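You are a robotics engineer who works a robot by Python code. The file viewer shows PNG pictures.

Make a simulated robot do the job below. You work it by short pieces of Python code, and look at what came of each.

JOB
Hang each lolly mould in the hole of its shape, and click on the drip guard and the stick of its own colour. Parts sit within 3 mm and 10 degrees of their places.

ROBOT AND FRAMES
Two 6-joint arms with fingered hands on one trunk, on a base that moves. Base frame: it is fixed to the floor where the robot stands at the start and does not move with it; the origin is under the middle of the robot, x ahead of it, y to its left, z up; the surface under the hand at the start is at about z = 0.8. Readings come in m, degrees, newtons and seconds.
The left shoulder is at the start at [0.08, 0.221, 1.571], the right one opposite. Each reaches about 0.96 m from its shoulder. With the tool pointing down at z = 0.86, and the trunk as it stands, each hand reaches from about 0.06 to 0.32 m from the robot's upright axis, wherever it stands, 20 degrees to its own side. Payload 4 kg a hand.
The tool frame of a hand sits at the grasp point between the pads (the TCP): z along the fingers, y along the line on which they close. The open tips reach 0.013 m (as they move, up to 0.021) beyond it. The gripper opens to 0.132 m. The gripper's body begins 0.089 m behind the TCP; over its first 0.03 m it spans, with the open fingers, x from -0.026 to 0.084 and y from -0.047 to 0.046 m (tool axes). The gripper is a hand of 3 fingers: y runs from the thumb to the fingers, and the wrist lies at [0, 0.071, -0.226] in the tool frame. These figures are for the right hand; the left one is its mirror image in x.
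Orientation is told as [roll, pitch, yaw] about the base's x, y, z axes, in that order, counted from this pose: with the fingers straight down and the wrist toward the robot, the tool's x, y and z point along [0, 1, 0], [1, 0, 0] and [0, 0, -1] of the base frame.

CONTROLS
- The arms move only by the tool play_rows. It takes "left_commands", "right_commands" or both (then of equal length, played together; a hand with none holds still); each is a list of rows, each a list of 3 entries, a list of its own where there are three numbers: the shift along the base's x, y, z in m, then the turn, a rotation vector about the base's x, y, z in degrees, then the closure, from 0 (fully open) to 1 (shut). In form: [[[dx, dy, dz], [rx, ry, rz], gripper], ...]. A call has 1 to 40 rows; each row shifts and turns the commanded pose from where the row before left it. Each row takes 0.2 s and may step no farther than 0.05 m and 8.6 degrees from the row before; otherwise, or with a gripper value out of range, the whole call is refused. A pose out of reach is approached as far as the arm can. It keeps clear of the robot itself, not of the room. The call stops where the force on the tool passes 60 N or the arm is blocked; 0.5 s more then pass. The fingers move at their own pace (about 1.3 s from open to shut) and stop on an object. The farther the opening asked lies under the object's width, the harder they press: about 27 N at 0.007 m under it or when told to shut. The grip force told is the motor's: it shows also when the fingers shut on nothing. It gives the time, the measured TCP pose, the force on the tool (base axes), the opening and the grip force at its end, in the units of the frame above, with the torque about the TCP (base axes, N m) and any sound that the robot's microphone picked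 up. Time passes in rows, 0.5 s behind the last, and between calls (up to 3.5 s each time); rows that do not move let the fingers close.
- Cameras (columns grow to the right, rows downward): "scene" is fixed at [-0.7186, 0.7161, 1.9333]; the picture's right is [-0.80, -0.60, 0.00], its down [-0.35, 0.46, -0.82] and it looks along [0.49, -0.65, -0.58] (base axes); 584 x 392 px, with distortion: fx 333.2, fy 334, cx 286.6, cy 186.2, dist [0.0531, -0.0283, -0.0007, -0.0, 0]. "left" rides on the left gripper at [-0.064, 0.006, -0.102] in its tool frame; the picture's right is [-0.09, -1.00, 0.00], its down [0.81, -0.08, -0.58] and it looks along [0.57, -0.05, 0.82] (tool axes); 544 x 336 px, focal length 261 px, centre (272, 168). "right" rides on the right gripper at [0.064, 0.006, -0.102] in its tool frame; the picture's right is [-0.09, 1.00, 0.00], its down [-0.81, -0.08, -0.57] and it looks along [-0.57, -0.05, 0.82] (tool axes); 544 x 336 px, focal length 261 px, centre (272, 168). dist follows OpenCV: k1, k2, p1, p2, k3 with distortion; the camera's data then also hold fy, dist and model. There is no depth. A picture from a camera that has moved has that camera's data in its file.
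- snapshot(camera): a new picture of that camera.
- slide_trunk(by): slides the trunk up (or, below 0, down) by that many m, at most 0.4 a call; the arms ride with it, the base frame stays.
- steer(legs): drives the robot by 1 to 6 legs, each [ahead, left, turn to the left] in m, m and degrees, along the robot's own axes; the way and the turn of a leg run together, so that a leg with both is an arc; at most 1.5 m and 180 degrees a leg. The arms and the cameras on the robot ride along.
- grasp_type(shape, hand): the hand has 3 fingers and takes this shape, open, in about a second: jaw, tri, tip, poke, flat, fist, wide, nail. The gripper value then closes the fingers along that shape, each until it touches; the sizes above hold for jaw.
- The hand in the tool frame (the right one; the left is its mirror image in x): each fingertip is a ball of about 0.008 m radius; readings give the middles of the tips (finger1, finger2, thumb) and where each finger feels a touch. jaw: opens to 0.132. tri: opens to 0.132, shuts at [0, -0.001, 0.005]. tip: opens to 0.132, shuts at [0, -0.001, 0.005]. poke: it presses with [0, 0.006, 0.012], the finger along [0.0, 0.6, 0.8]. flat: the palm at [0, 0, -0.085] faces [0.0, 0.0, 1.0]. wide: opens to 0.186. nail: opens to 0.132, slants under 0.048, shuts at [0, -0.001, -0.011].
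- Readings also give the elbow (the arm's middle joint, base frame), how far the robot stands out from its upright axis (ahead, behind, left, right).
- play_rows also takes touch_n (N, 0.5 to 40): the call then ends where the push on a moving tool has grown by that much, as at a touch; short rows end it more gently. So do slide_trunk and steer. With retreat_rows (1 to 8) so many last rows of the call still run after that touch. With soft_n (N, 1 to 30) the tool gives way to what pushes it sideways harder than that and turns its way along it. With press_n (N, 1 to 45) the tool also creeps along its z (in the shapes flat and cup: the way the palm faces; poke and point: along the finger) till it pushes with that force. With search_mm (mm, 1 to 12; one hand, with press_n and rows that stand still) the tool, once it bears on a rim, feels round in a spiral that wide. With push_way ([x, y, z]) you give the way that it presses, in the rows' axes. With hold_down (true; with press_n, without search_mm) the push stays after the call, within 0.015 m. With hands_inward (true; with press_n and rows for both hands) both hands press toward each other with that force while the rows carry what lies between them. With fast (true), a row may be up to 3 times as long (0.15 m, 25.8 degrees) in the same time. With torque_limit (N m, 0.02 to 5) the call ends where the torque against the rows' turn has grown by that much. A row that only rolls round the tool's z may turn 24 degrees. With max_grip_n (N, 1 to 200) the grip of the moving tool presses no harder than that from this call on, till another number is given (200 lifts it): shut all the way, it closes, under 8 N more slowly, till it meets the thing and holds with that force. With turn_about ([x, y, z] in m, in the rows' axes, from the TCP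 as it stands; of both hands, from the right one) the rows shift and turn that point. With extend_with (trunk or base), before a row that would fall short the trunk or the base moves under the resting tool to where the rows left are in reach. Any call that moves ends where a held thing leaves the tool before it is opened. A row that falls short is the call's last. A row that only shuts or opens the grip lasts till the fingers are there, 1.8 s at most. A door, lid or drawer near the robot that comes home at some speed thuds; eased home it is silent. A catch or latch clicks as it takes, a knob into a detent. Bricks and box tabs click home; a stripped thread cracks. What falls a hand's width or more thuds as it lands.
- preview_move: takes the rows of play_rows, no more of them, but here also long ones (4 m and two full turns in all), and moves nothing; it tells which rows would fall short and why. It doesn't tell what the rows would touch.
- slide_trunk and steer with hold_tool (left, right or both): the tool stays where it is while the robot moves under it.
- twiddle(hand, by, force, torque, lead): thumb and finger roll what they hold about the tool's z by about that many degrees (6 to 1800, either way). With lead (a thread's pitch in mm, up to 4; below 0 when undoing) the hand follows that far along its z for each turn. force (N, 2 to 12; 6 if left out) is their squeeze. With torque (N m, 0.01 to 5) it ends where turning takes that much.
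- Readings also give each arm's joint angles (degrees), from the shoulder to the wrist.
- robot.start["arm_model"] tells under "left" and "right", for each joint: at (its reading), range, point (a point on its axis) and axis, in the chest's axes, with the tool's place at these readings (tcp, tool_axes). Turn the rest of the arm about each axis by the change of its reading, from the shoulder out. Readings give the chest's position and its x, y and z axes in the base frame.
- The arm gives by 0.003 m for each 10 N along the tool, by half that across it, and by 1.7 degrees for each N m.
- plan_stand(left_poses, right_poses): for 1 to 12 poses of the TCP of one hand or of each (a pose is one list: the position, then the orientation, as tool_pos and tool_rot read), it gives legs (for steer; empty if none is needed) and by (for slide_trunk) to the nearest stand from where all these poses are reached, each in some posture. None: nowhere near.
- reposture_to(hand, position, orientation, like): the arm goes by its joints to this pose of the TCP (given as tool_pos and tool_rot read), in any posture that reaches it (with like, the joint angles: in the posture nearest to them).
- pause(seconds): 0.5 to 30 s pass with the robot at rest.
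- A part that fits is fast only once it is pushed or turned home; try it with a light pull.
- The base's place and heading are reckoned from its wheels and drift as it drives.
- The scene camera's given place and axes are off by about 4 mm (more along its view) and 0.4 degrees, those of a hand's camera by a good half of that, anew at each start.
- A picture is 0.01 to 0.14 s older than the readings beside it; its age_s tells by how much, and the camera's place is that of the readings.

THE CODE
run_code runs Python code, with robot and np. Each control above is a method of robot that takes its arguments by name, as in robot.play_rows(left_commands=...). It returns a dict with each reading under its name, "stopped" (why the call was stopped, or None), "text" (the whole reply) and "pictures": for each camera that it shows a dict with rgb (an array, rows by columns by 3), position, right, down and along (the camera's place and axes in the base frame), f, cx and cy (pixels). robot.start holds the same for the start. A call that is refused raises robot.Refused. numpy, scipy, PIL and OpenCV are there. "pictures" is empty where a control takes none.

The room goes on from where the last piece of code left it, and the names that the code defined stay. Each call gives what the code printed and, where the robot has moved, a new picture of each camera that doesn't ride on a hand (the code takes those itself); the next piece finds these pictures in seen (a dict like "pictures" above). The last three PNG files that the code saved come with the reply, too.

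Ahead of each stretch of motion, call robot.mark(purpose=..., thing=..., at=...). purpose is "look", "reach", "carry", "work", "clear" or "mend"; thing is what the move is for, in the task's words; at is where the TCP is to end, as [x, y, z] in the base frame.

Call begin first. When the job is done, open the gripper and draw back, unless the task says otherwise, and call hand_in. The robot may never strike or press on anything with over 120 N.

Request:
begin()

```text
The code runs in /workdir/runs/start0.
time: 0.0
left_tool_pos: [0.7293, 0.219, 1.0402]
left_tool_rot: [0.1, -28.6, 0.0]
left_contact_force: [0.3, -0.1, -0.5]
left_wrist_torque: [0.03, -0.01, 0.02]
left_width: 0.1318
left_finger_force: 0.0
left_shape: jaw
left_fingertips: [[-0.013, 0.0752, 0.0046], [0.0127, 0.0743, 0.0044], [-0.0005, -0.0756, 0.0035]]
left_joint angles: [0.0, 36.7, 0.0, 56.7, 0.0, -104.5, 0.0]
left_elbow: [0.3348, 0.2223, 1.2924]
right_tool_pos: [0.6262, -0.2703, 0.9863]
right_tool_rot: [0.0, 0.1, 0.0]
right_contact_force: [0.5, -0.1, 0.0]
right_wrist_torque: [0.01, 0.01, 0.05]
right_width: 0.132
right_finger_force: 0.0
right_shape: jaw
right_fingertips: [[0.012, 0.0739, 0.0043], [-0.0118, 0.0739, 0.0051], [-0.0001, -0.0741, 0.0043]]
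right_joint angles: [4.6, 44.7, 0.0, 31.6, -3.3, -116.1, -4.9]
right_elbow: [0.369, -0.2444, 1.3314]
trunk travel left (down, up): [-0.824, 0.016]
robot x, y, heading: [0.0016, -0.0007, -0.2]
stands out: [0.807, 0.29, 0.292, 0.312]
chest position: [0.0047, 0.0007, 1.571]
chest axes: [[1.0, 0.0, -0.0037], [0.0, 1.0, 0.0001], [0.0037, -0.0001, 1.0]]
at 0 s; pictures: scene
```

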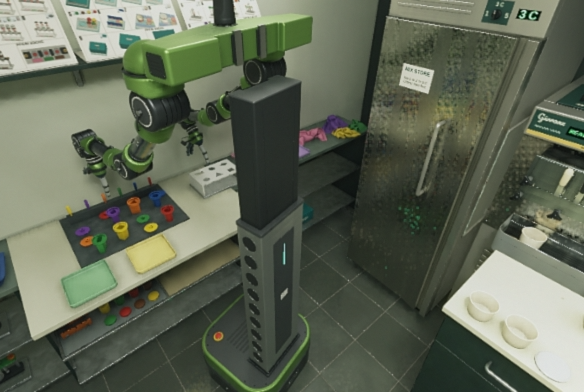

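```python
from PIL import Image
import cv2, json
print(robot.start.keys())
print(robot.start['arm_model'])
def save(p,name,scale=2,crop=None):
    im=p['rgb'] if isinstance(p,dict) else p
    if crop: im=im[crop[1]:crop[3],crop[0]:crop[2]]
    Image.fromarray(im).resize((int(im.shape[1]*scale),int(im.shape[0]*scale)),Image.LANCZOS).save(name)
S={}
for c in ['scene','left','right']:
    r=robot.snapshot(camera=c)
    p=r['pictures'][c]; S[c]=p
    print(c,{k:v for k,v in p.items() if k!='rgb'})
save(S['scene'],'s.png',5,(40,130,290,330))
save(S['left'],'l.png',2.5)
save(S['right'],'r.png',2.5)
```

```text
dict_keys(['stopped', 'text', 'time', 'left_tool_pos', 'left_tool_rot', 'left_contact_force', 'left_wrist_torque', 'left_width', 'left_finger_force', 'left_shape', 'left_fingertips', 'left_joint angles', 'left_elbow', 'right_tool_pos', 'right_tool_rot', 'right_contact_force', 'right_wrist_torque', 'right_width', 'right_finger_force', 'right_shape', 'right_fingertips', 'right_joint angles', 'right_elbow', 'trunk travel left (down, up)', 'robot x, y, heading', 'stands out', 'chest position', 'chest axes', 'pictures', 'arm_model'])
{'left': {'at': [0.0, 36.65, 0.0, 56.68, 0.0, -104.54, -0.01], 'range': [[-107.0, 107.0], [-66.0, 124.0], [0.0, 0.0], [2.0, 147.0], [-164.0, 164.0], [-115.0, 115.0], [-172.0, 172.0]], 'point': [[0.0737, 0.2211, 0.104], [0.0741, 0.2211, 0.0004], [0.1416, 0.221, -0.0896], [0.3295, 0.221, -0.2768], [0.4411, 0.221, -0.3079], [0.6732, 0.221, -0.2935], [0.6598, 0.221, -0.3623]], 'axis': [[-0.0037, 0.0001, 1.0], [0.0, -1.0, 0.0001], [0.0, 0.0, 0.0], [0.0, -1.0, 0.0001], [-0.9981, 0.0, -0.0619], [0.0, -1.0, 0.0001], [0.1906, 0.0001, 0.9817]], 'slides': [False, False, False, False, False, False, False], 'tcp': [0.7208, 0.221, -0.5251], 'tool_axes': [[0.0001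, 1.0, -0.0001], [0.8745, -0.0001, 0.485], [0.485, -0.0002, -0.8745]]}, 'right': {'at': [4.56, 44.7, 0.0, 31.63, -3.25, -116.07, -4.93], 'range': [[-107.0, 107.0], [-66.0, 124.0], [0.0, 0.0], [2.0, 147.0], [-164.0, 164.0], [-115.0, 115.0], [-172.0, 172.0]], 'point': [[0.0737, -0.2206, 0.1041], [0.0741, -0.2206, 0.0005], [0.1533, -0.2269, -0.0792], [0.3648, -0.2437, -0.2383], [0.4621, -0.2515, -0.3007], [0.6876, -0.2695, -0.3548], [0.6429, -0.2695, -0.4087]], 'axis': [[0.0037, -0.0001, -1.0], [-0.0795, -0.9968, -0.0002], [0.0, 0.0, 0.0], [-0.0795, -0.9968, -0.0002], [0.9695, -0.0772, -0.2327], [-0.0662, -0.9963, 0.055], [-0.6381, -0.0001, -0.77]], 'slides': [False, False, False, False, False, False, False], 'tcp': [0.6183, -0.2695, -0.5809], 'tool_axes': [[0.0, 1.0, -0.0002], [1.0, 0.0, 0.0061], [0.0061, -0.0002, -1.0]]}}
scene {'position': array([-0.7186,  0.7161,  1.9333]), 'right': array([-0.7963, -0.6049,  0.    ]), 'down': array([-0.3489,  0.4593, -0.8169]), 'along': array([ 0.4942, -0.6504, -0.5768]), 'f': 333.2, 'cx': 286.6, 'cy': 186.2, 'fy': 334.0, 'dist': array([ 0.0531, -0.0283, -0.0007, -0.    ,  0.    ]), 'model': 'radial', 'age_s': 0.065}
left {'position': array([0.6852, 0.1579, 1.1334]), 'right': array([-0.8739, -0.0945, -0.4769]), 'down': array([-0.3432,  0.8147,  0.4674]), 'along': array([ 0.3444,  0.5721, -0.7444]), 'f': 261.4, 'cx': 272.0, 'cy': 168.0, 'age_s': 0.028}
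right {'position': array([ 0.6306, -0.2079,  1.0872]), 'right': array([ 0.9957, -0.0925, -0.0015]), 'down': array([-0.0749, -0.8143,  0.5756]), 'along': array([-0.0544, -0.573 , -0.8178]), 'f': 261.4, 'cx': 272.0, 'cy': 168.0, 'age_s': 0.053}
at 0 s; pictures: s.png, l.png, r.png
```

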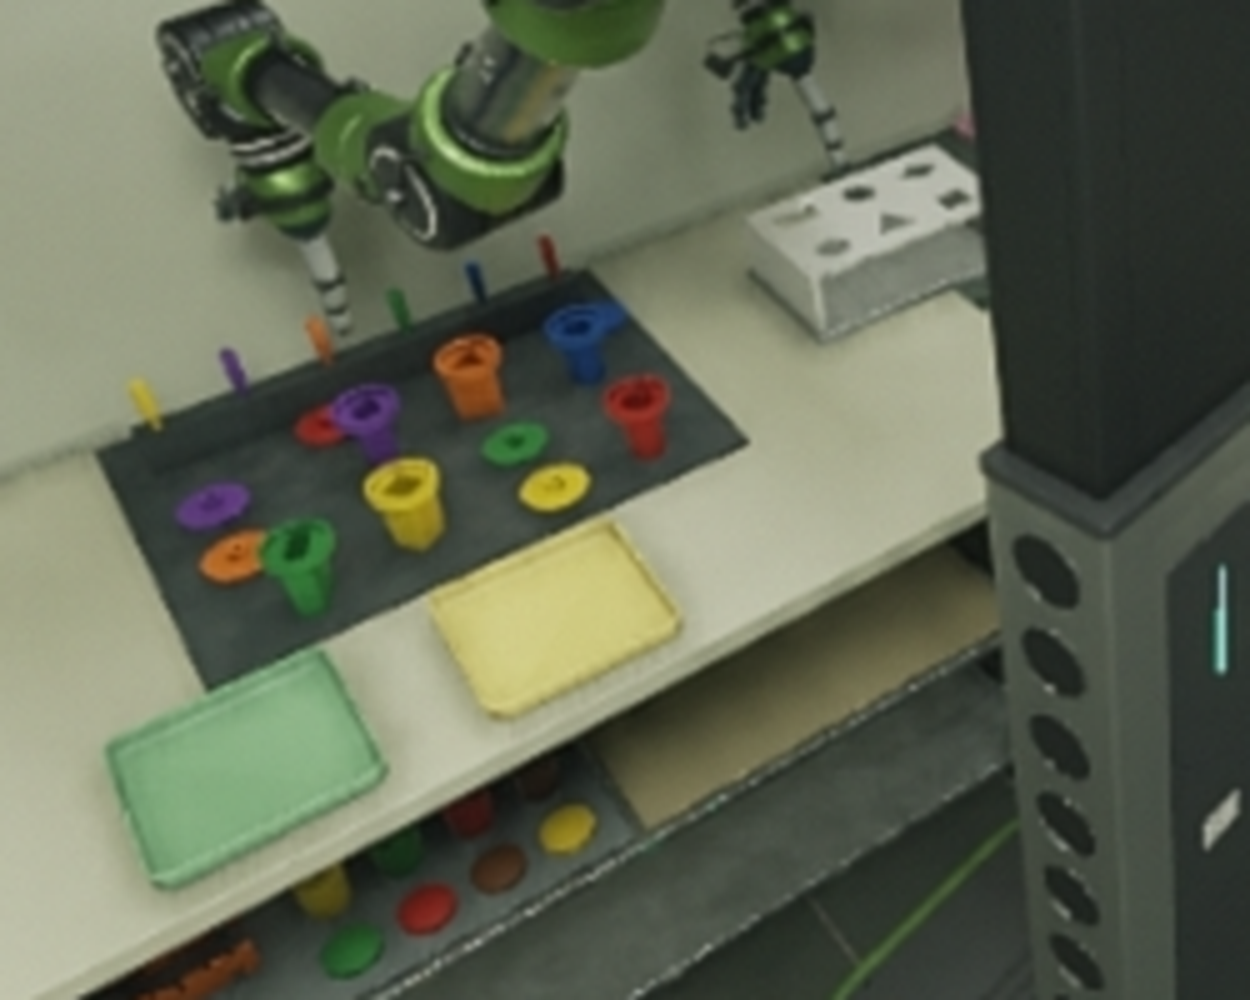

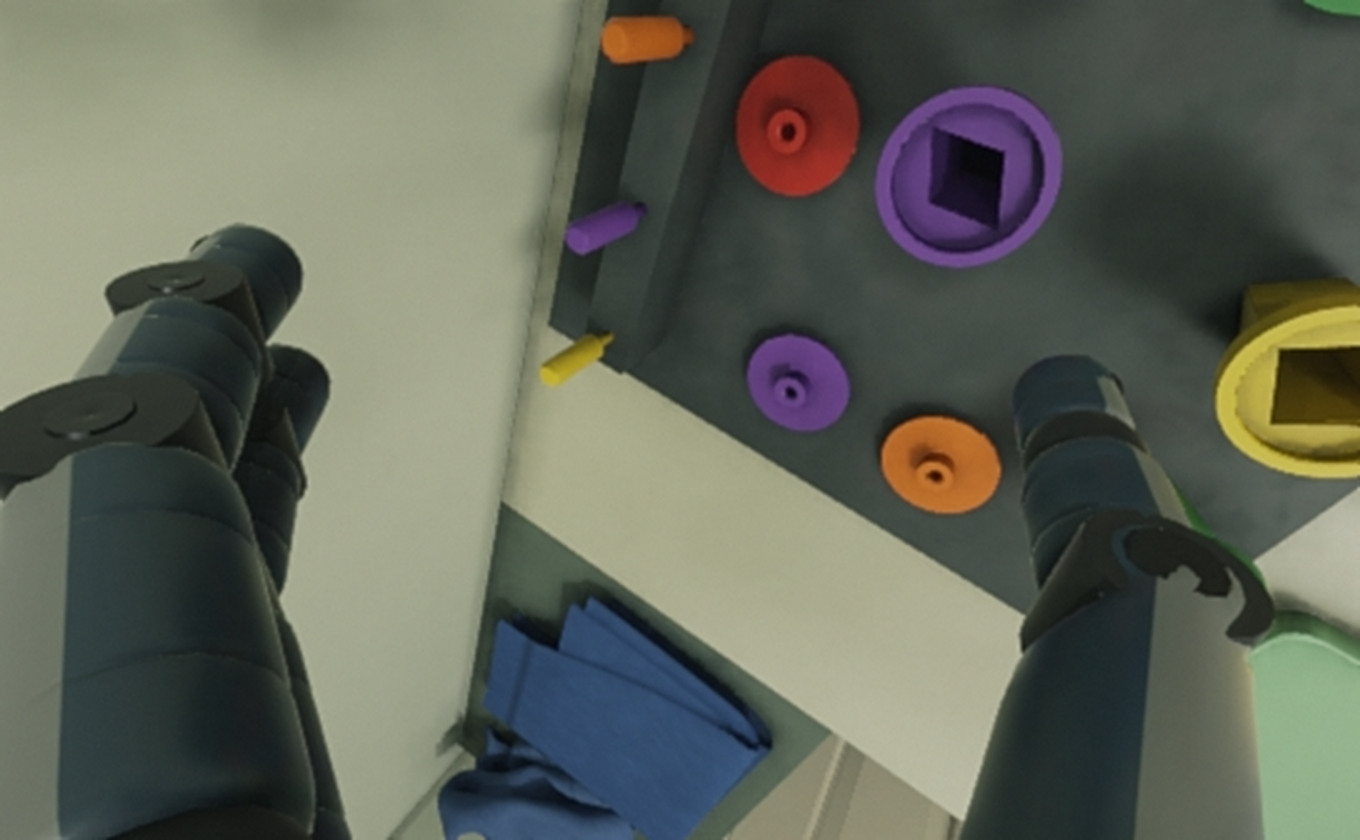

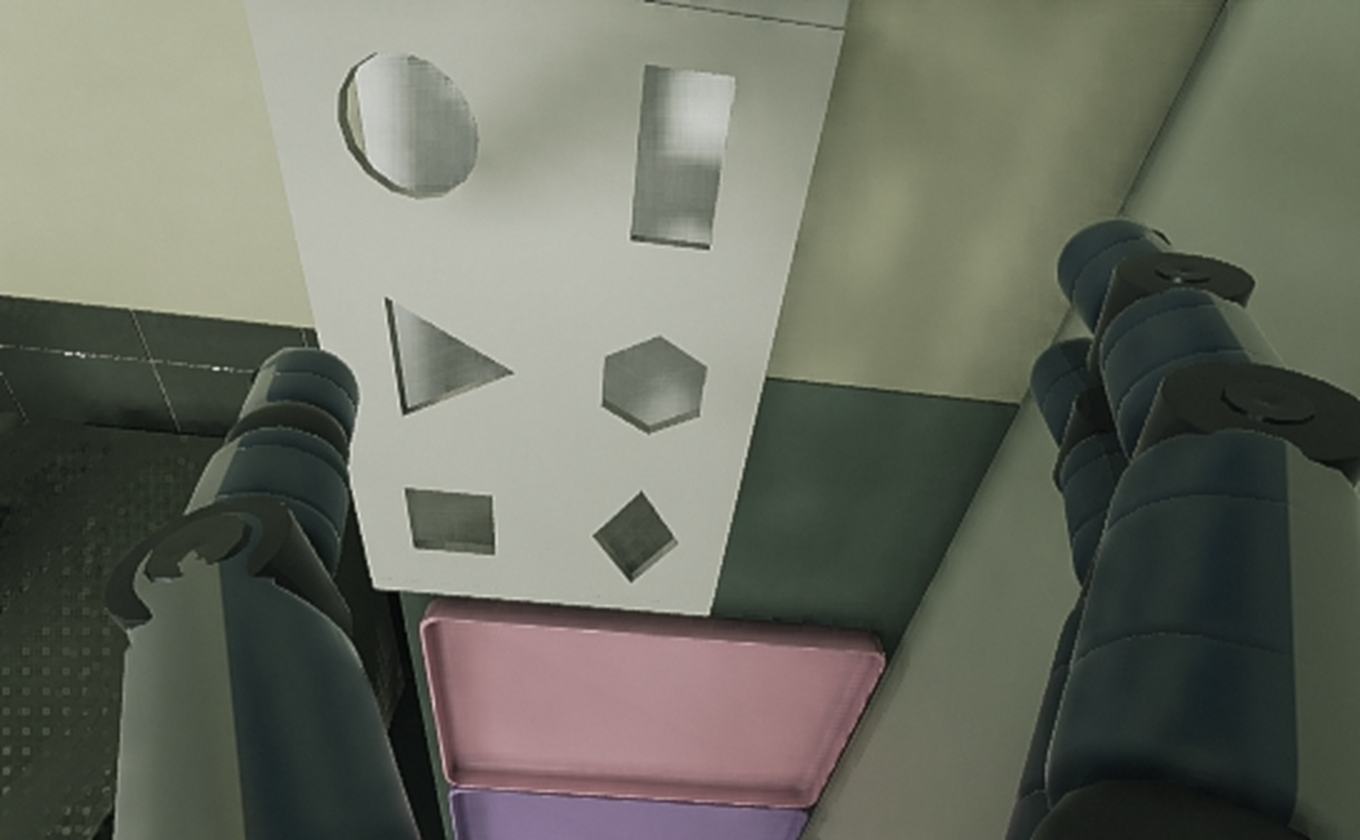

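```python
from scipy.spatial.transform import Rotation as Rot
from scipy.optimize import least_squares
np.set_printoptions(precision=4,suppress=True,linewidth=150)
def Kof(p): return np.array([[p['f'],0,p['cx']],[0,p.get('fy',p['f']),p['cy']],[0,0,1.]])
def ray(p,uv):
    uv=np.array(uv,float).reshape(-1,2)
    if 'dist' in p:
        n=cv2.undistortPoints(uv.reshape(-1,1,2),Kof(p),np.array(p['dist'])).reshape(-1,2)
    else:
        n=(uv-[p['cx'],p['cy']])/p['f']
    d=n[:,:1]*p['right']+n[:,1:]*p['down']+p['along']
    return d/np.linalg.norm(d,axis=1,keepdims=True)
def onz(p,uv,z):
    d=ray(p,uv); t=(z-p['position'][2])/d[:,2]
    return np.squeeze(p['position']+d*t[:,None])
def proj(p,X):
    X=np.array(X,float).reshape(-1,3)-p['position']
    c=np.stack([X@p['right'],X@p['down'],X@p['along']],1)
    x=c[:,0]/c[:,2];y=c[:,1]/c[:,2]
    if 'dist' in p:
        k1,k2,p1,p2,k3=p['dist'];r2=x*x+y*y;g=1+k1*r2+k2*r2**2+k3*r2**3
        x,y=x*g+2*p1*x*y+p2*(r2+2*x*x),y*g+p1*(r2+2*y*y)+2*p2*x*y
    return np.squeeze(np.stack([x*p['f']+p['cx'],y*p.get('fy',p['f'])+p['cy']],1))
def tri(obs):
    A=np.zeros((3,3));b=np.zeros(3)
    for p,uv in obs:
        d=ray(p,uv)[0];M=np.eye(3)-np.outer(d,d);A+=M;b+=M@p['position']
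    X=np.linalg.solve(A,b)
    return X,[proj(p,X)-uv for p,uv in obs]
from PIL import ImageDraw
def zoom(p,name,crop,scale,step=10,pts=None):
    im=p['rgb'][crop[1]:crop[3],crop[0]:crop[2]]
    I=Image.fromarray(im).resize((int(im.shape[1]*scale),int(im.shape[0]*scale)),Image.BICUBIC)
    D=ImageDraw.Draw(I)
    for u in range((crop[0]//step+1)*step,crop[2],step):
        x=(u-crop[0]+.5)*scale; D.line([x,0,x,8],fill='white'); D.text((x+2,8),str(u),fill='white')
    for v in range((crop[1]//step+1)*step,crop[3],step):
        y=(v-crop[1]+.5)*scale; D.line([0,y,8,y],fill='white'); D.text((10,y-4),str(v),fill='white')
    if pts is not None:
        for u,v in np.array(pts).reshape(-1,2):
            x=(u-crop[0]+.5)*scale;y=(v-crop[1]+.5)*scale
            D.ellipse([x-1.5,y-1.5,x+1.5,y+1.5],fill='cyan')
    I.save(name)
# average several scene pictures
def avg(c,n=8):
    ps=[robot.snapshot(camera=c)['pictures'][c] for i in range(n)]
    p=dict(ps[-1]); p['rgb']=np.mean([q['rgb'].astype(float) for q in ps],0).round().astype(np.uint8); return p
S0={c:avg(c) for c in ['scene','left','right']}
print(robot.snapshot(camera='scene')['text'])
zoom(S0['scene'],'s.png',(55,170,195,275),10)
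zoom(S0['scene'],'s2.png',(180,150,250,205),16)
zoom(S0['left'],'l.png',(200,0,544,220),4,20)
```

```text
taken
at 0 s; pictures: s.png, s2.png, l.png
```

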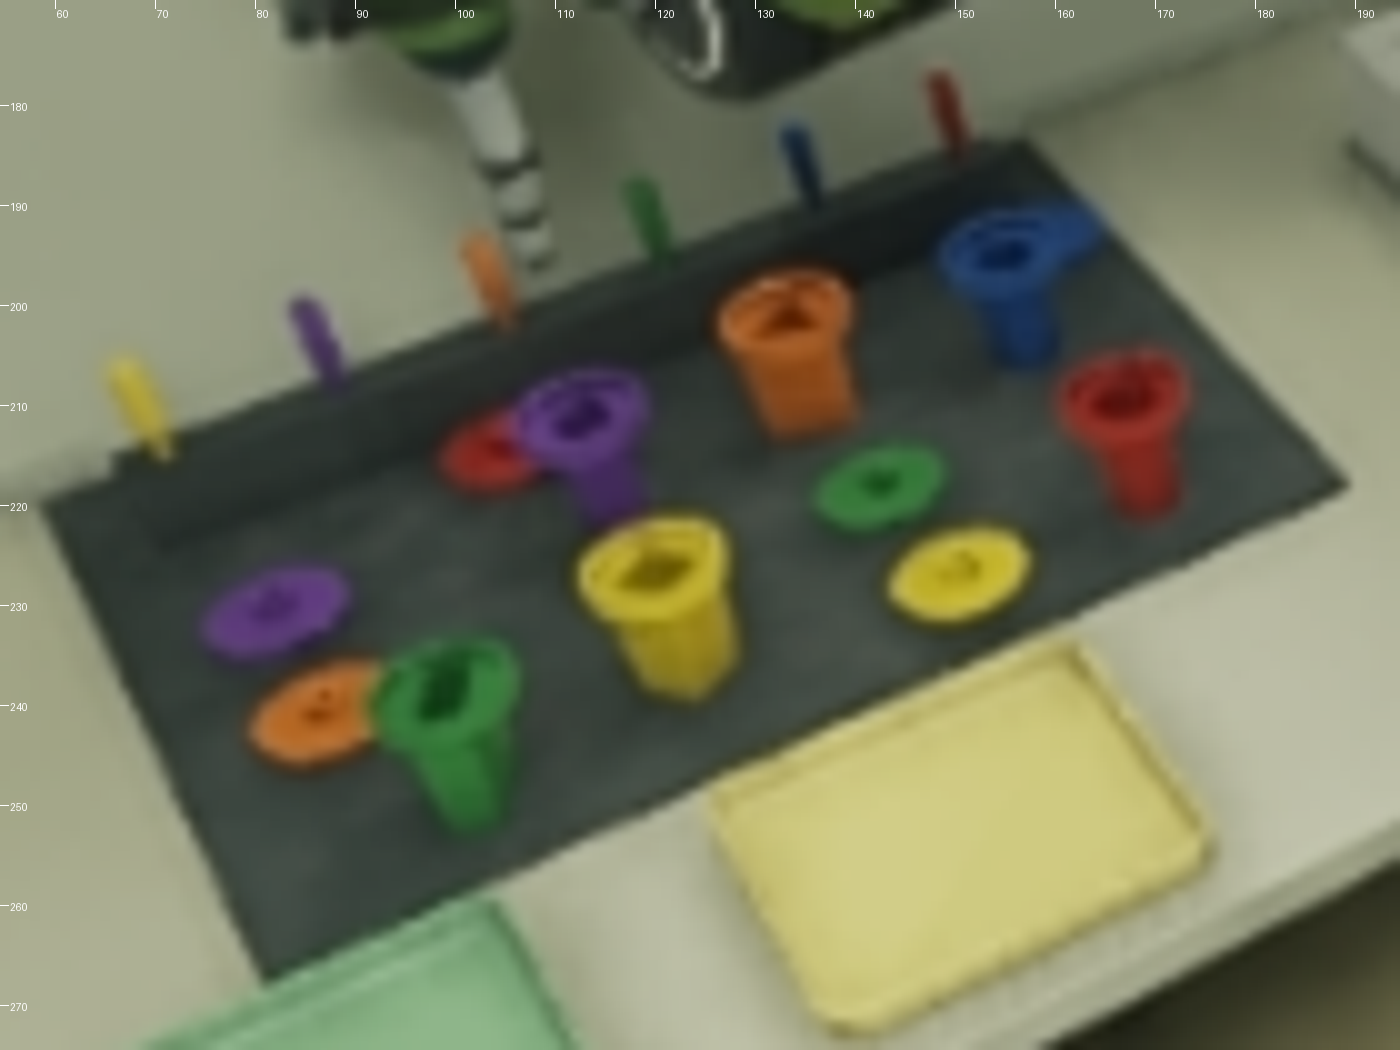

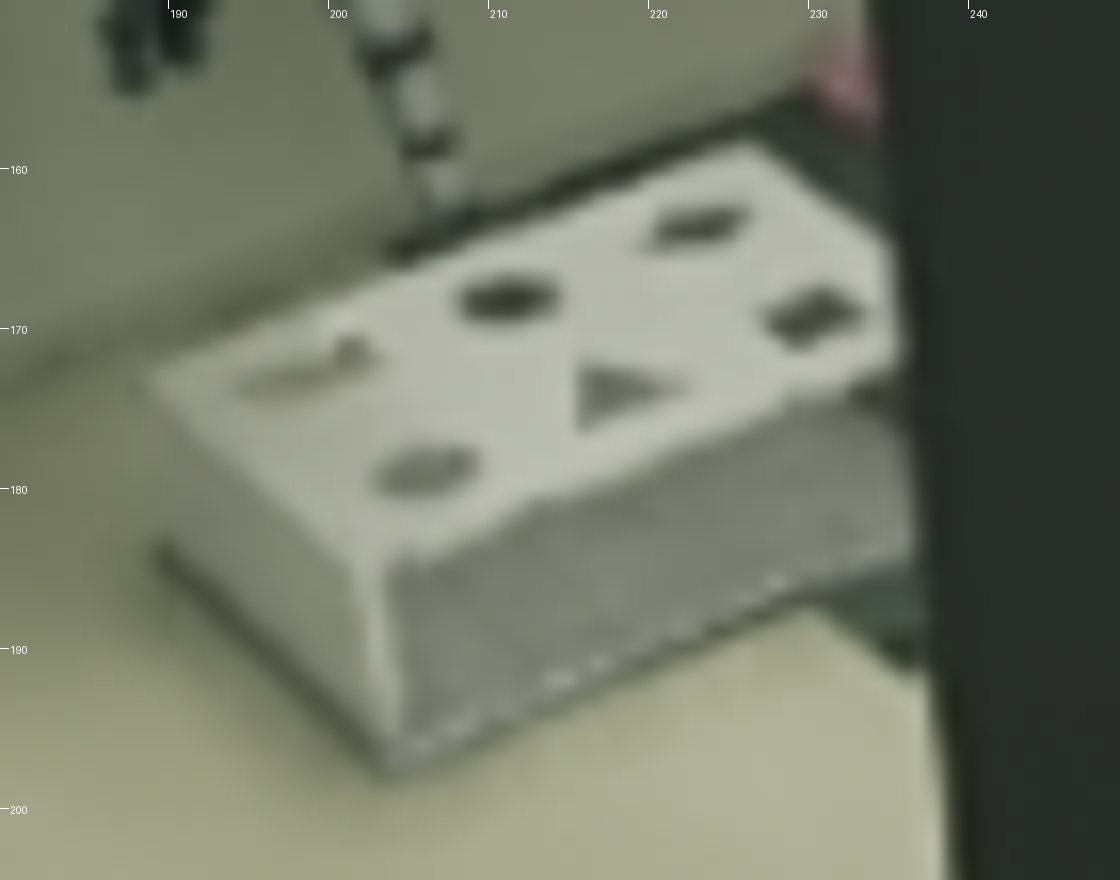

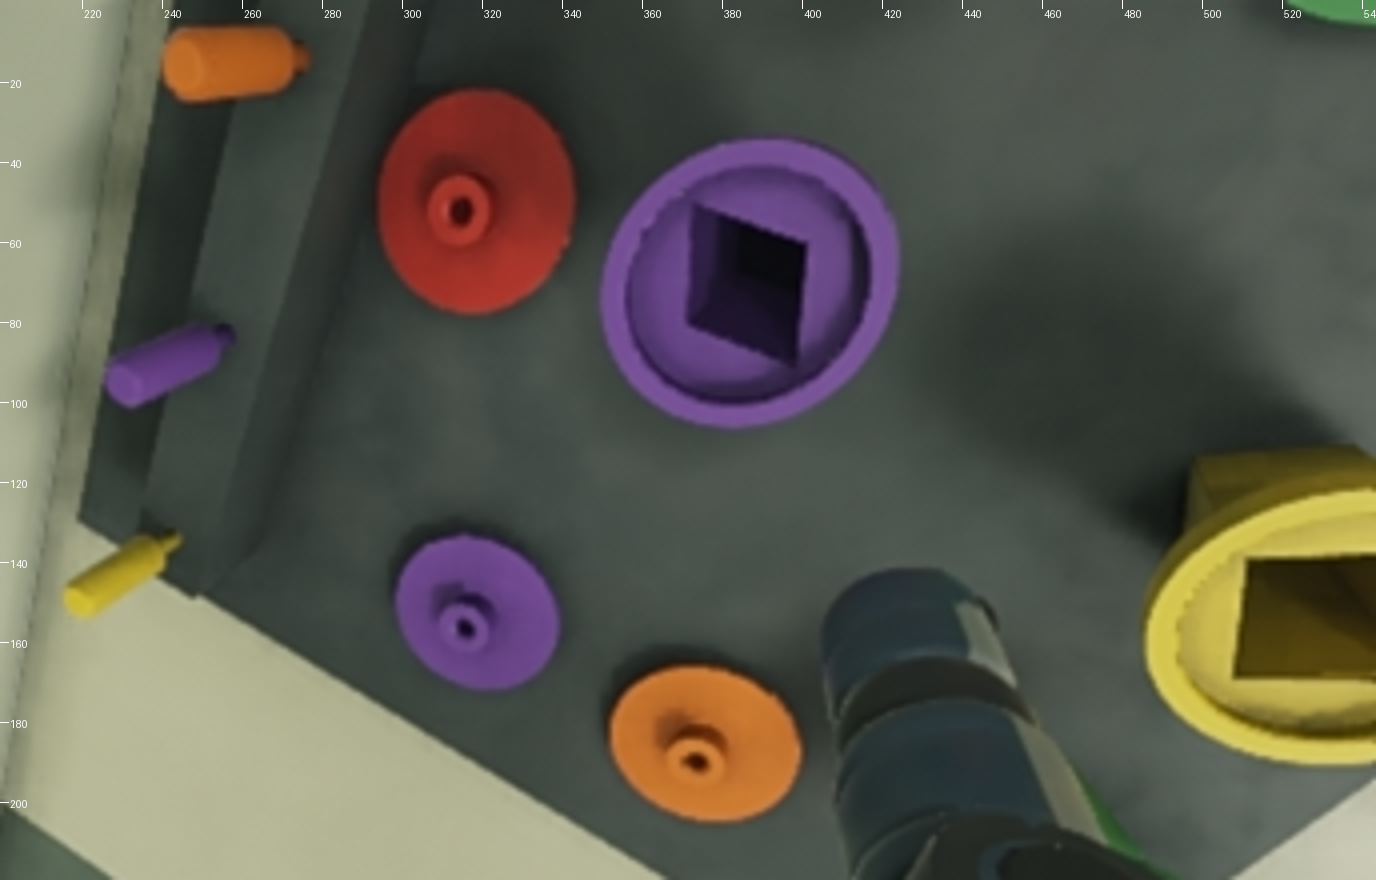

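```python
sc,L,R=S0['scene'],S0['left'],S0['right']
for n,a,b in [('purple mould',(112.4,210.8),(387,70)),('purple guard',(82,230.6),(318.7,152)),('orange guard',(86.8,240.6),(375.5,185)),('red guard',(105,214),(318.5,49.5)),
 ('yel stick top',(66.6,206),(219.5,149)),('yel stick base',(71,215),(242.5,134)),('pur top',(84.5,199.7),(230.5,96)),('pur base',(88.3,208.5),(255,83)),('or top',(102,193.3),(245,15.5)),('or base',(105.3,202),(274,14)),('mat corner',(58.5,220),(219,129))]:
    print(n,*tri([(sc,a),(L,b)]))
for n,a,b in [('circ',(206,179),(163,50)),('rect',(198.5,172.6),(273,63)),('tri',(218,174),(174,144)),('hex',(211.2,168.1),(261.5,154)),('sq',(230.2,169.3),(180,208.5)),('dia',(223,163.6),(254,214.5)),('corner',(226,158.3),(284,246))]:
    print(n,*tri([(sc,a),(R,b)]))
zoom(R,'r.png',(90,0,350,260),5,10)
```

```text
purple mould [0.708  0.2133 0.8968] [array([ 2.1075, -0.1894]), array([-8.7092,  9.1591])]
purple guard [0.7671 0.348  0.8297] [array([2.7489, 0.6179]), array([-6.8646,  5.0787])]
orange guard [0.6833 0.3673 0.8303] [array([2.9503, 0.3832]), array([-7.6193,  5.3919])]
red guard [0.7893 0.2205 0.8392] [array([2.6072, 0.0149]), array([-7.4371,  8.5625])]
yel stick top [0.8726 0.3388 0.9164] [array([2.4426, 1.5678]), array([-8.8745,  4.4588])]
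yel stick base [0.8709 0.3387 0.8641] [array([2.2947, 1.0995]), array([-6.6877,  3.982 ])]
pur top [0.8508 0.2639 0.9211] [array([2.4323, 1.101 ]), array([-9.2115,  5.8912])]
pur base [0.8525 0.2632 0.8671] [array([2.3563, 0.7092]), array([-7.0681,  5.5567])]
or top [0.826  0.1879 0.9307] [array([2.2156, 0.3631]), array([-8.2937,  9.3674])]
or base [0.8264 0.1885 0.8776] [array([2.0856, 0.1094]), array([-6.3841,  8.212 ])]
mat corner [0.9532 0.3772 0.8143] [array([2.3   , 1.2972]), array([-5.9927,  3.1327])]
circ [ 0.558  -0.2337  0.9041] [array([ 0.4199, -0.2422]), array([ 0.9427, -4.4864])]
rect [ 0.6291 -0.2452  0.9124] [array([ 0.6503, -0.2819]), array([ 2.4493, -6.4891])]
tri [ 0.5423 -0.305   0.9045] [array([-0.0159, -0.0117]), array([ 0.0556, -0.2124])]
hex [ 0.6116 -0.318   0.9102] [array([-0.0859,  0.0608]), array([-0.0559,  0.4838])]
sq [ 0.5238 -0.3803  0.9024] [array([-0.2383,  0.3702]), array([-0.0993,  2.4449])]
dia [ 0.5955 -0.3927  0.9067] [array([-0.3305,  0.5693]), array([0.0467, 3.8343])]
corner [ 0.6221 -0.4434  0.9079] [array([-0.2979,  0.7778]), array([0.5878, 4.6539])]
at 0 s; pictures: r.png
```

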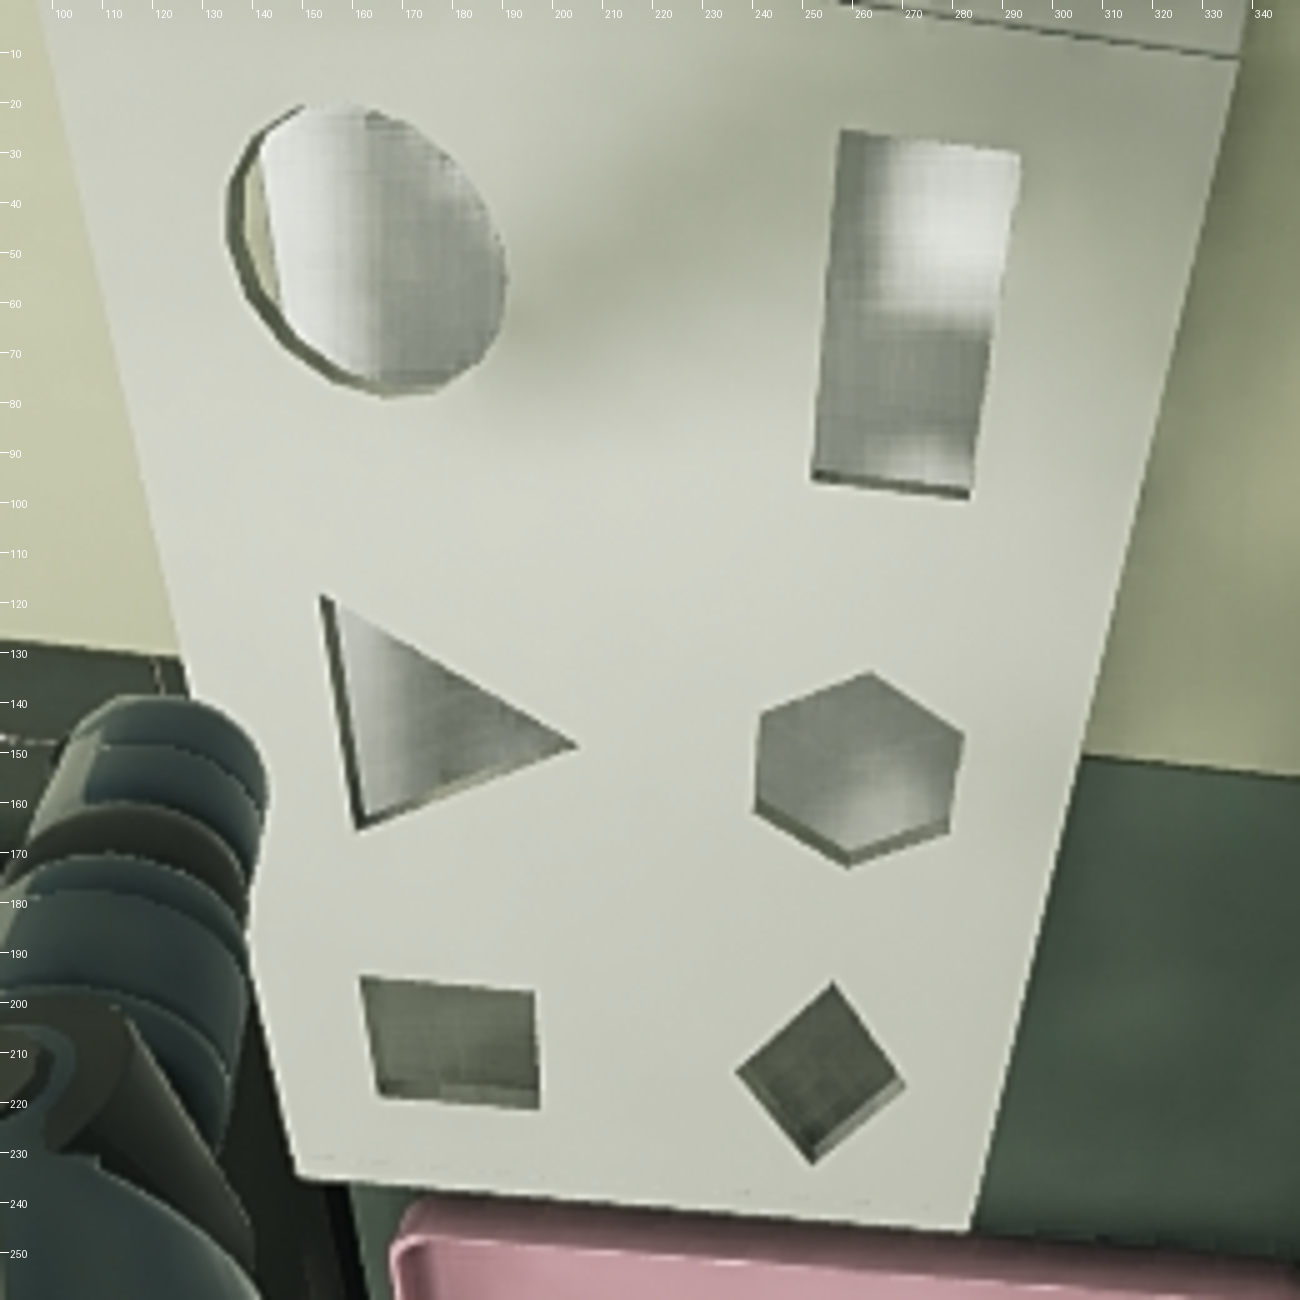

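```python
R0=np.array([[0,1,0],[1,0,0],[0,0,-1.]]).T
def Rtool(rpy): return Rot.from_euler('xyz',rpy,degrees=True).as_matrix()@R0
st=robot.start
def tipsW(r,h): return np.array(r[h+'_tool_pos'])+np.array(r[h+'_fingertips'])@Rtool(r[h+'_tool_rot']).T
print(proj(sc,tipsW(st,'left')),proj(sc,tipsW(st,'right')))
print(proj(L,tipsW(st,'left')),proj(R,tipsW(st,'right')))
for h,p in (('left',L),('right',R)):
    Rt=Rtool(st[h+'_tool_rot']); print(Rt.T@(p['position']-st[h+'_tool_pos']), Rt.T@p['right'],Rt.T@p['down'],Rt.T@p['along'])
zoom(sc,'s.png',(70,120,230,210),9,10,np.vstack([proj(sc,tipsW(st,'left')),proj(sc,tipsW(st,'right'))]))
zoom(sc,'s2.png',(0,150,330,392),4.5,10)
zoom(sc,'s3.png',(0,0,330,200),4.5,10)
```

```text
[[ 94.0733 173.2865]
 [ 88.6459 175.8055]
 [111.8651 197.1882]] [[190.5814 156.7316]
 [193.945  155.1713]
 [210.2993 164.1818]]
[[100.1659 102.5557]
 [116.782  153.8386]
 [428.2934 156.6736]] [[445.9275 109.7412]
 [430.7094 155.7729]
 [122.1614 160.3148]]
[-0.0609  0.0059 -0.103 ] [-0.0945 -0.9956  0.0002] [ 0.8157 -0.0776 -0.5732] [ 0.5707 -0.054   0.8194]
[ 0.0624  0.0042 -0.1009] [-0.0925  0.9957 -0.0002] [-0.8143 -0.0759 -0.5755] [-0.573  -0.053   0.8179]
at 0 s; pictures: s.png, s2.png, s3.png
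```

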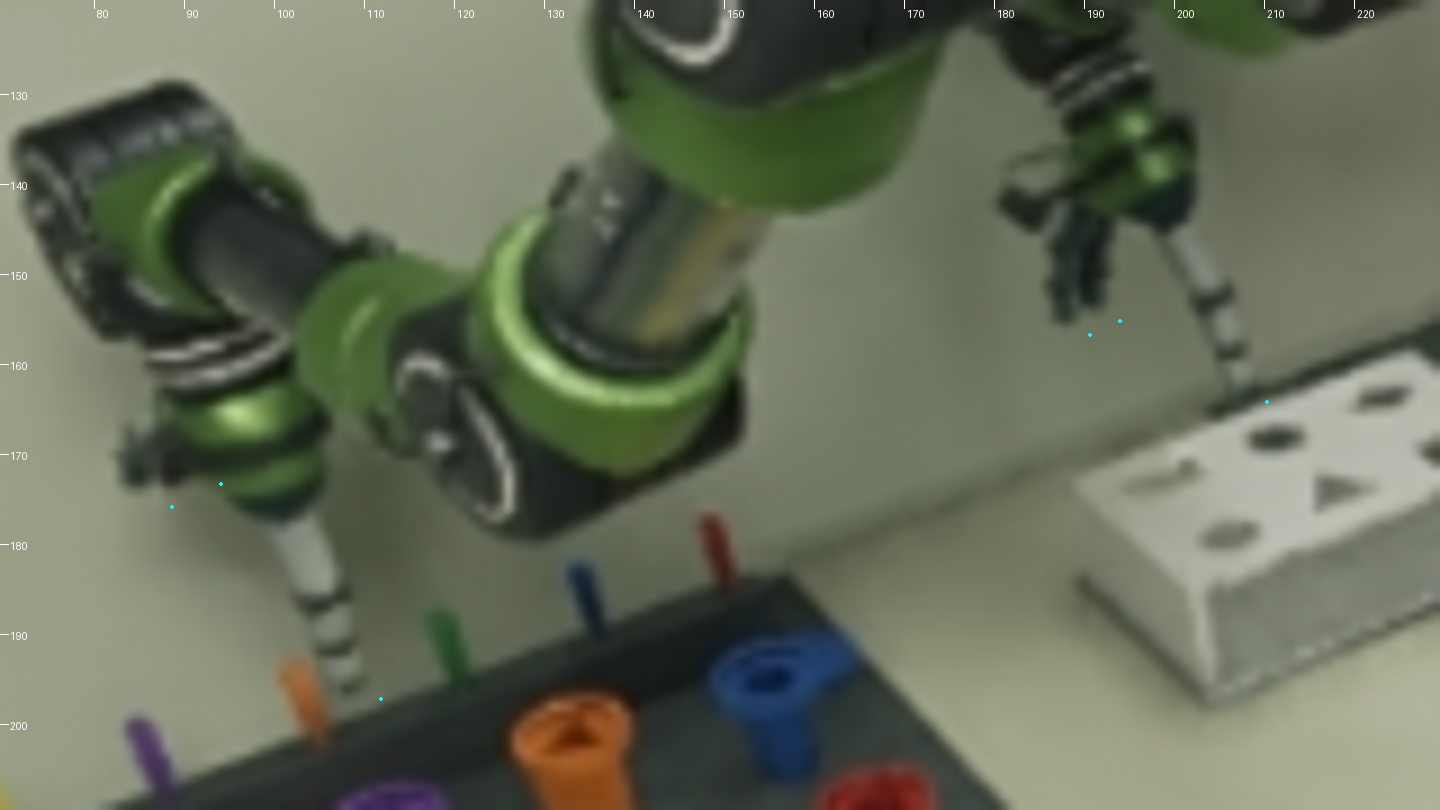

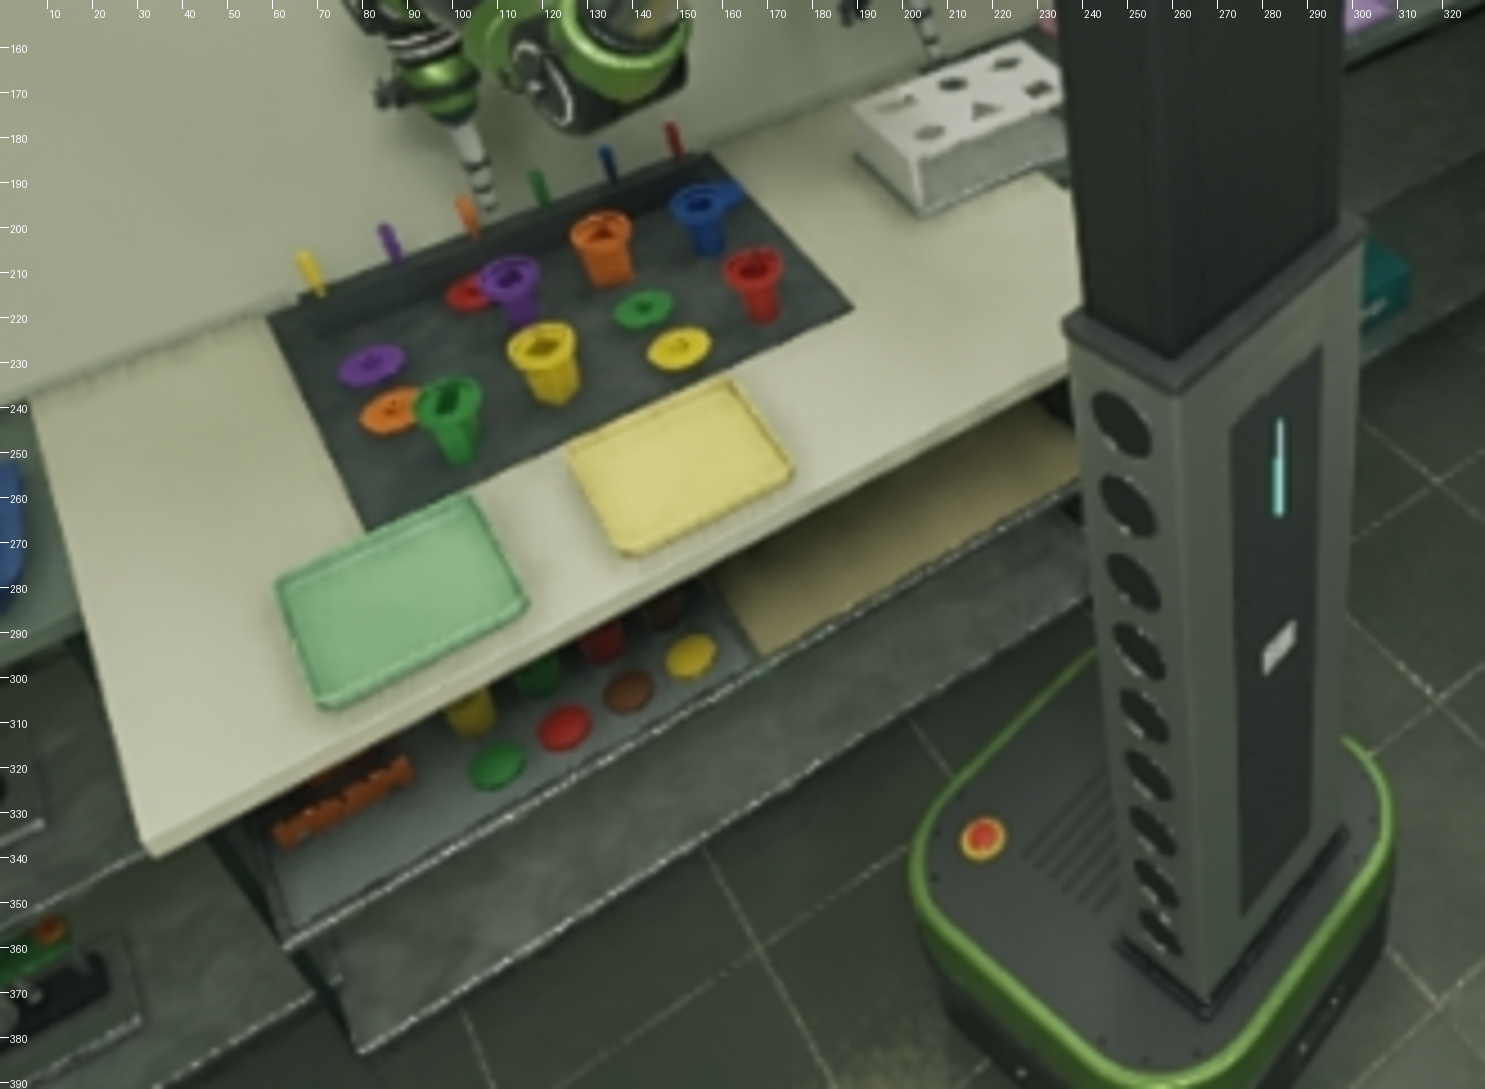

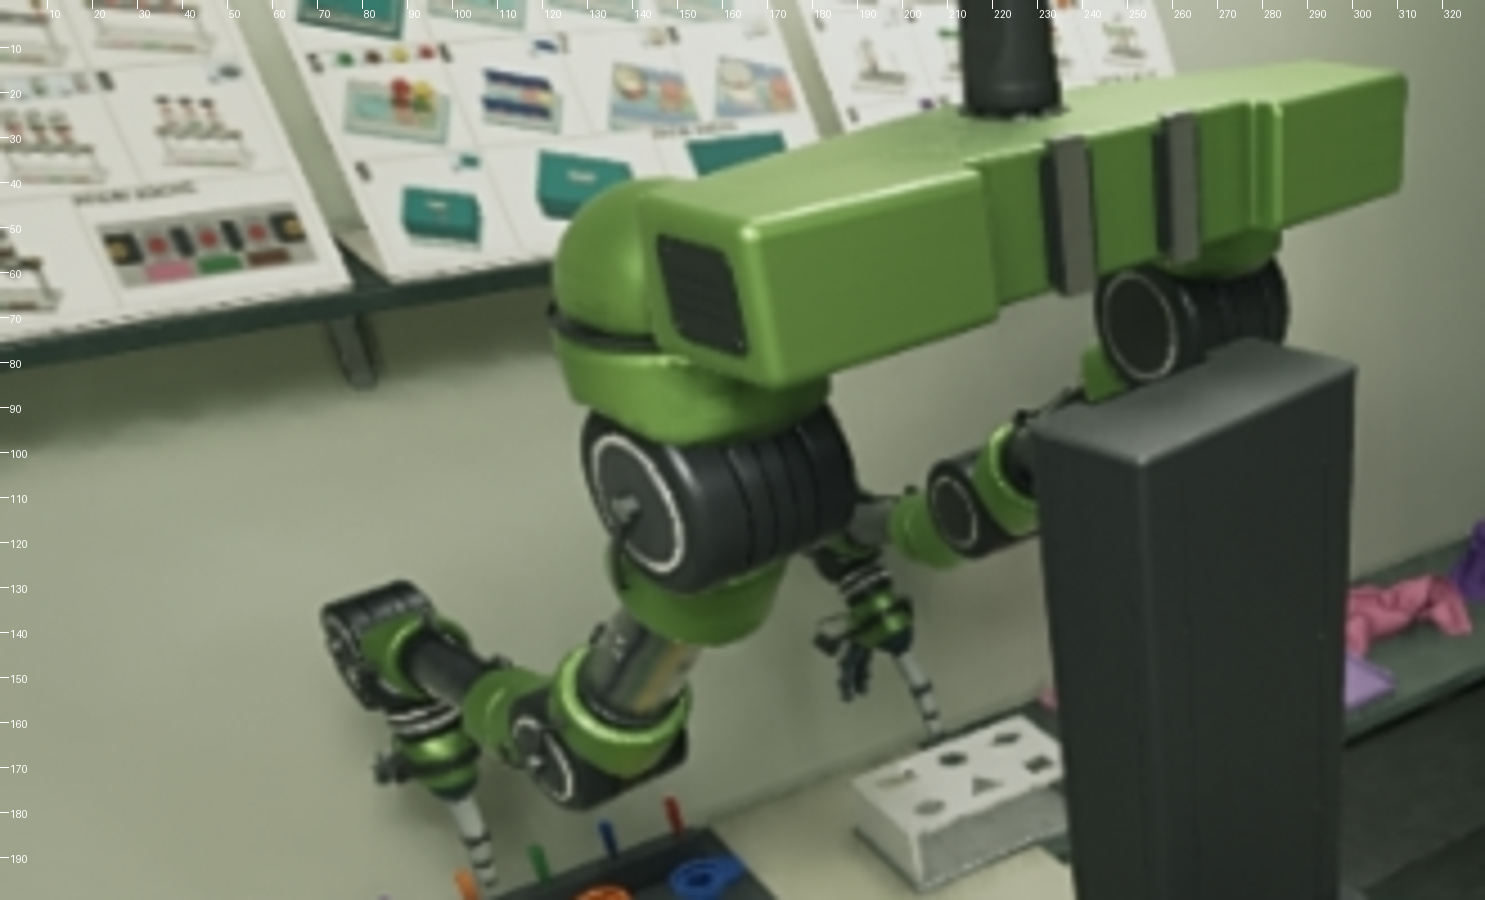

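```python
def adj(p,x):
    q=dict(p); M=Rot.from_rotvec(x[3:6]).as_matrix()
    q['position']=p['position']+x[:3]
    for k in ('right','down','along'): q[k]=M@p[k]
    return q
pl=[((112.4,210.8),(387,70)),((82,230.6),(318.7,152)),((86.8,240.6),(375.5,185)),((105,214),(318.5,49.5)),((66.6,206),(219.5,149)),((71,215),(242.5,134)),((84.5,199.7),(230.5,96)),((88.3,208.5),(255,83)),((102,193.3),(245,15.5)),((105.3,202),(274,14)),((58.5,220),(219,129))]
pr=[((206,179),(163,50)),((198.5,172.6),(273,63)),((218,174),(174,144)),((211.2,168.1),(261.5,154)),((230.2,169.3),(180,208.5)),((223,163.6),(254,214.5)),((226,158.3),(284,246))]
tl=tipsW(st,'left');tr=tipsW(st,'right')
def res(x,ret=False):
    s=adj(sc,x[:6]);l=adj(L,x[6:12]);r=adj(R,x[12:18]);e=[]
    XL=[];XR=[]
    for a,b in pl:
        X,rr=tri([(s,a),(l,b)]);XL.append(X);e+=list(rr[0]/.4)+list(rr[1]/2)
    for a,b in pr:
        X,rr=tri([(s,a),(r,b)]);XR.append(X);e+=list(rr[0]/.4)+list(rr[1]/2)
    XL=np.array(XL);XR=np.array(XR)
    for z in (XR[:,2],XL[1:4,2],XL[[4,6,8],2],XL[[5,7,9],2]): e+=list((z-z.mean())/.002)
    e+=list((proj(s,tl[2])-(108.2,195.2))/.6)+list((proj(s,tr)-[(187.6,154.2),(191,152.8),(207.5,162.5)]).ravel()/.6)
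    e+=list(x[:3]/.005)+list(x[3:6]/.007)+list(x[6:9]/.002)+list(x[9:12]/.004)+list(x[12:15]/.002)+list(x[15:18]/.004)
    if ret: return XL,XR
    return np.array(e)
o=least_squares(res,np.zeros(18),x_scale=.003);print(o.x.reshape(3,6),o.cost)
XL,XR=res(o.x,True);print(XL);print(XR)
xs=o.x[:6].copy(); sc2=adj(sc,xs)
for n,uv in dict(matBL=(58.5,220),matBR=(157,183.5),matFR=(189.5,218),matFL=(81,267.7),benchFL=(33,337),benchBL=(6,238.5),benchF2=(236,231),benchR=(230,187.5)).items(): print(n,onz(sc2,uv,.8))
for n,uv in dict(green=(99,238.8),yellow=(119.8,226.2),purple=(112.4,210.8),orange=(133,200.7),blue=(155,194.8),red=(166.8,209)).items(): print('mould',n,onz(sc2,uv,XL[0,2]))
for n,uv in dict(green=(142.5,218),yellow=(150.4,226.8),purple=(82,230.6),orange=(86.8,240.6),blue=(159,193.5),red=(105,214)).items(): print('guard',n,onz(sc2,uv,XL[1:4,2].mean()))
for n,uv in dict(yellow=(66.6,206),purple=(84.5,199.7),orange=(102,193.3),green=(118.3,187.8),blue=(133.7,182.3),red=(148.3,177)).items(): print('stick',n,onz(sc2,uv,XL[[4,6,8],2].mean()))
```

```text
[[ 0.0002 -0.003  -0.0021 -0.0003  0.0091 -0.0033]
 [ 0.0009  0.001   0.0009  0.0022 -0.0008 -0.0008]
 [ 0.0001 -0.0011  0.0014 -0.0018  0.0002 -0.0005]] 7.568073549090886
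[[0.7066 0.2107 0.8794]
 [0.7641 0.3465 0.8183]
 [0.6789 0.3665 0.8192]
 [0.7916 0.2172 0.8198]
 [0.8668 0.3352 0.9098]
 [0.8669 0.3359 0.8554]
 [0.8483 0.261  0.9111]
 [0.8522 0.2605 0.8539]
 [0.832  0.1834 0.9116]
 [0.8328 0.1838 0.8561]
 [0.9478 0.3737 0.8067]]
[[ 0.5492 -0.2406  0.8876]
 [ 0.6268 -0.2556  0.891 ]
 [ 0.5336 -0.3159  0.888 ]
 [ 0.6092 -0.3338  0.8883]
 [ 0.5153 -0.3937  0.8872]
 [ 0.5921 -0.4107  0.8875]
 [ 0.6209 -0.4642  0.8885]]
matBL [0.9566 0.3716 0.8   ]
matBR [ 0.8442 -0.116   0.8   ]
matFR [ 0.4543 -0.0299  0.8   ]
matFL [0.5644 0.4578 0.8   ]
benchFL [0.386 0.712 0.8  ]
benchBL [1.0119 0.5768 0.8   ]
benchF2 [ 0.1984 -0.104   0.8   ]
benchR [ 0.4808 -0.346   0.8   ]
mould green [0.5741 0.3491 0.8794]
mould yellow [0.5779 0.2505 0.8794]
mould purple [0.7069 0.211  0.8794]
mould orange [0.7004 0.1064 0.8794]
mould blue [0.6562 0.0102 0.8794]
mould red [0.5124 0.0453 0.8794]
guard green [0.6193 0.1235 0.8191]
guard yellow [0.5325 0.1385 0.8191]
guard purple [0.7638 0.3471 0.8191]
guard orange [0.6807 0.3673 0.8191]
guard blue [ 0.728  -0.0505  0.8191]
guard red [0.7941 0.2181 0.8191]
stick yellow [0.8663 0.3357 0.9109]
stick purple [0.8487 0.2609 0.9109]
stick orange [0.8325 0.1827 0.9109]
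stick green [0.8128 0.108  0.9109]
stick blue [0.7957 0.0324 0.9109]
stick red [ 0.7794 -0.0435  0.9109]
at 0 s; pictures: none, as the robot has not moved
```

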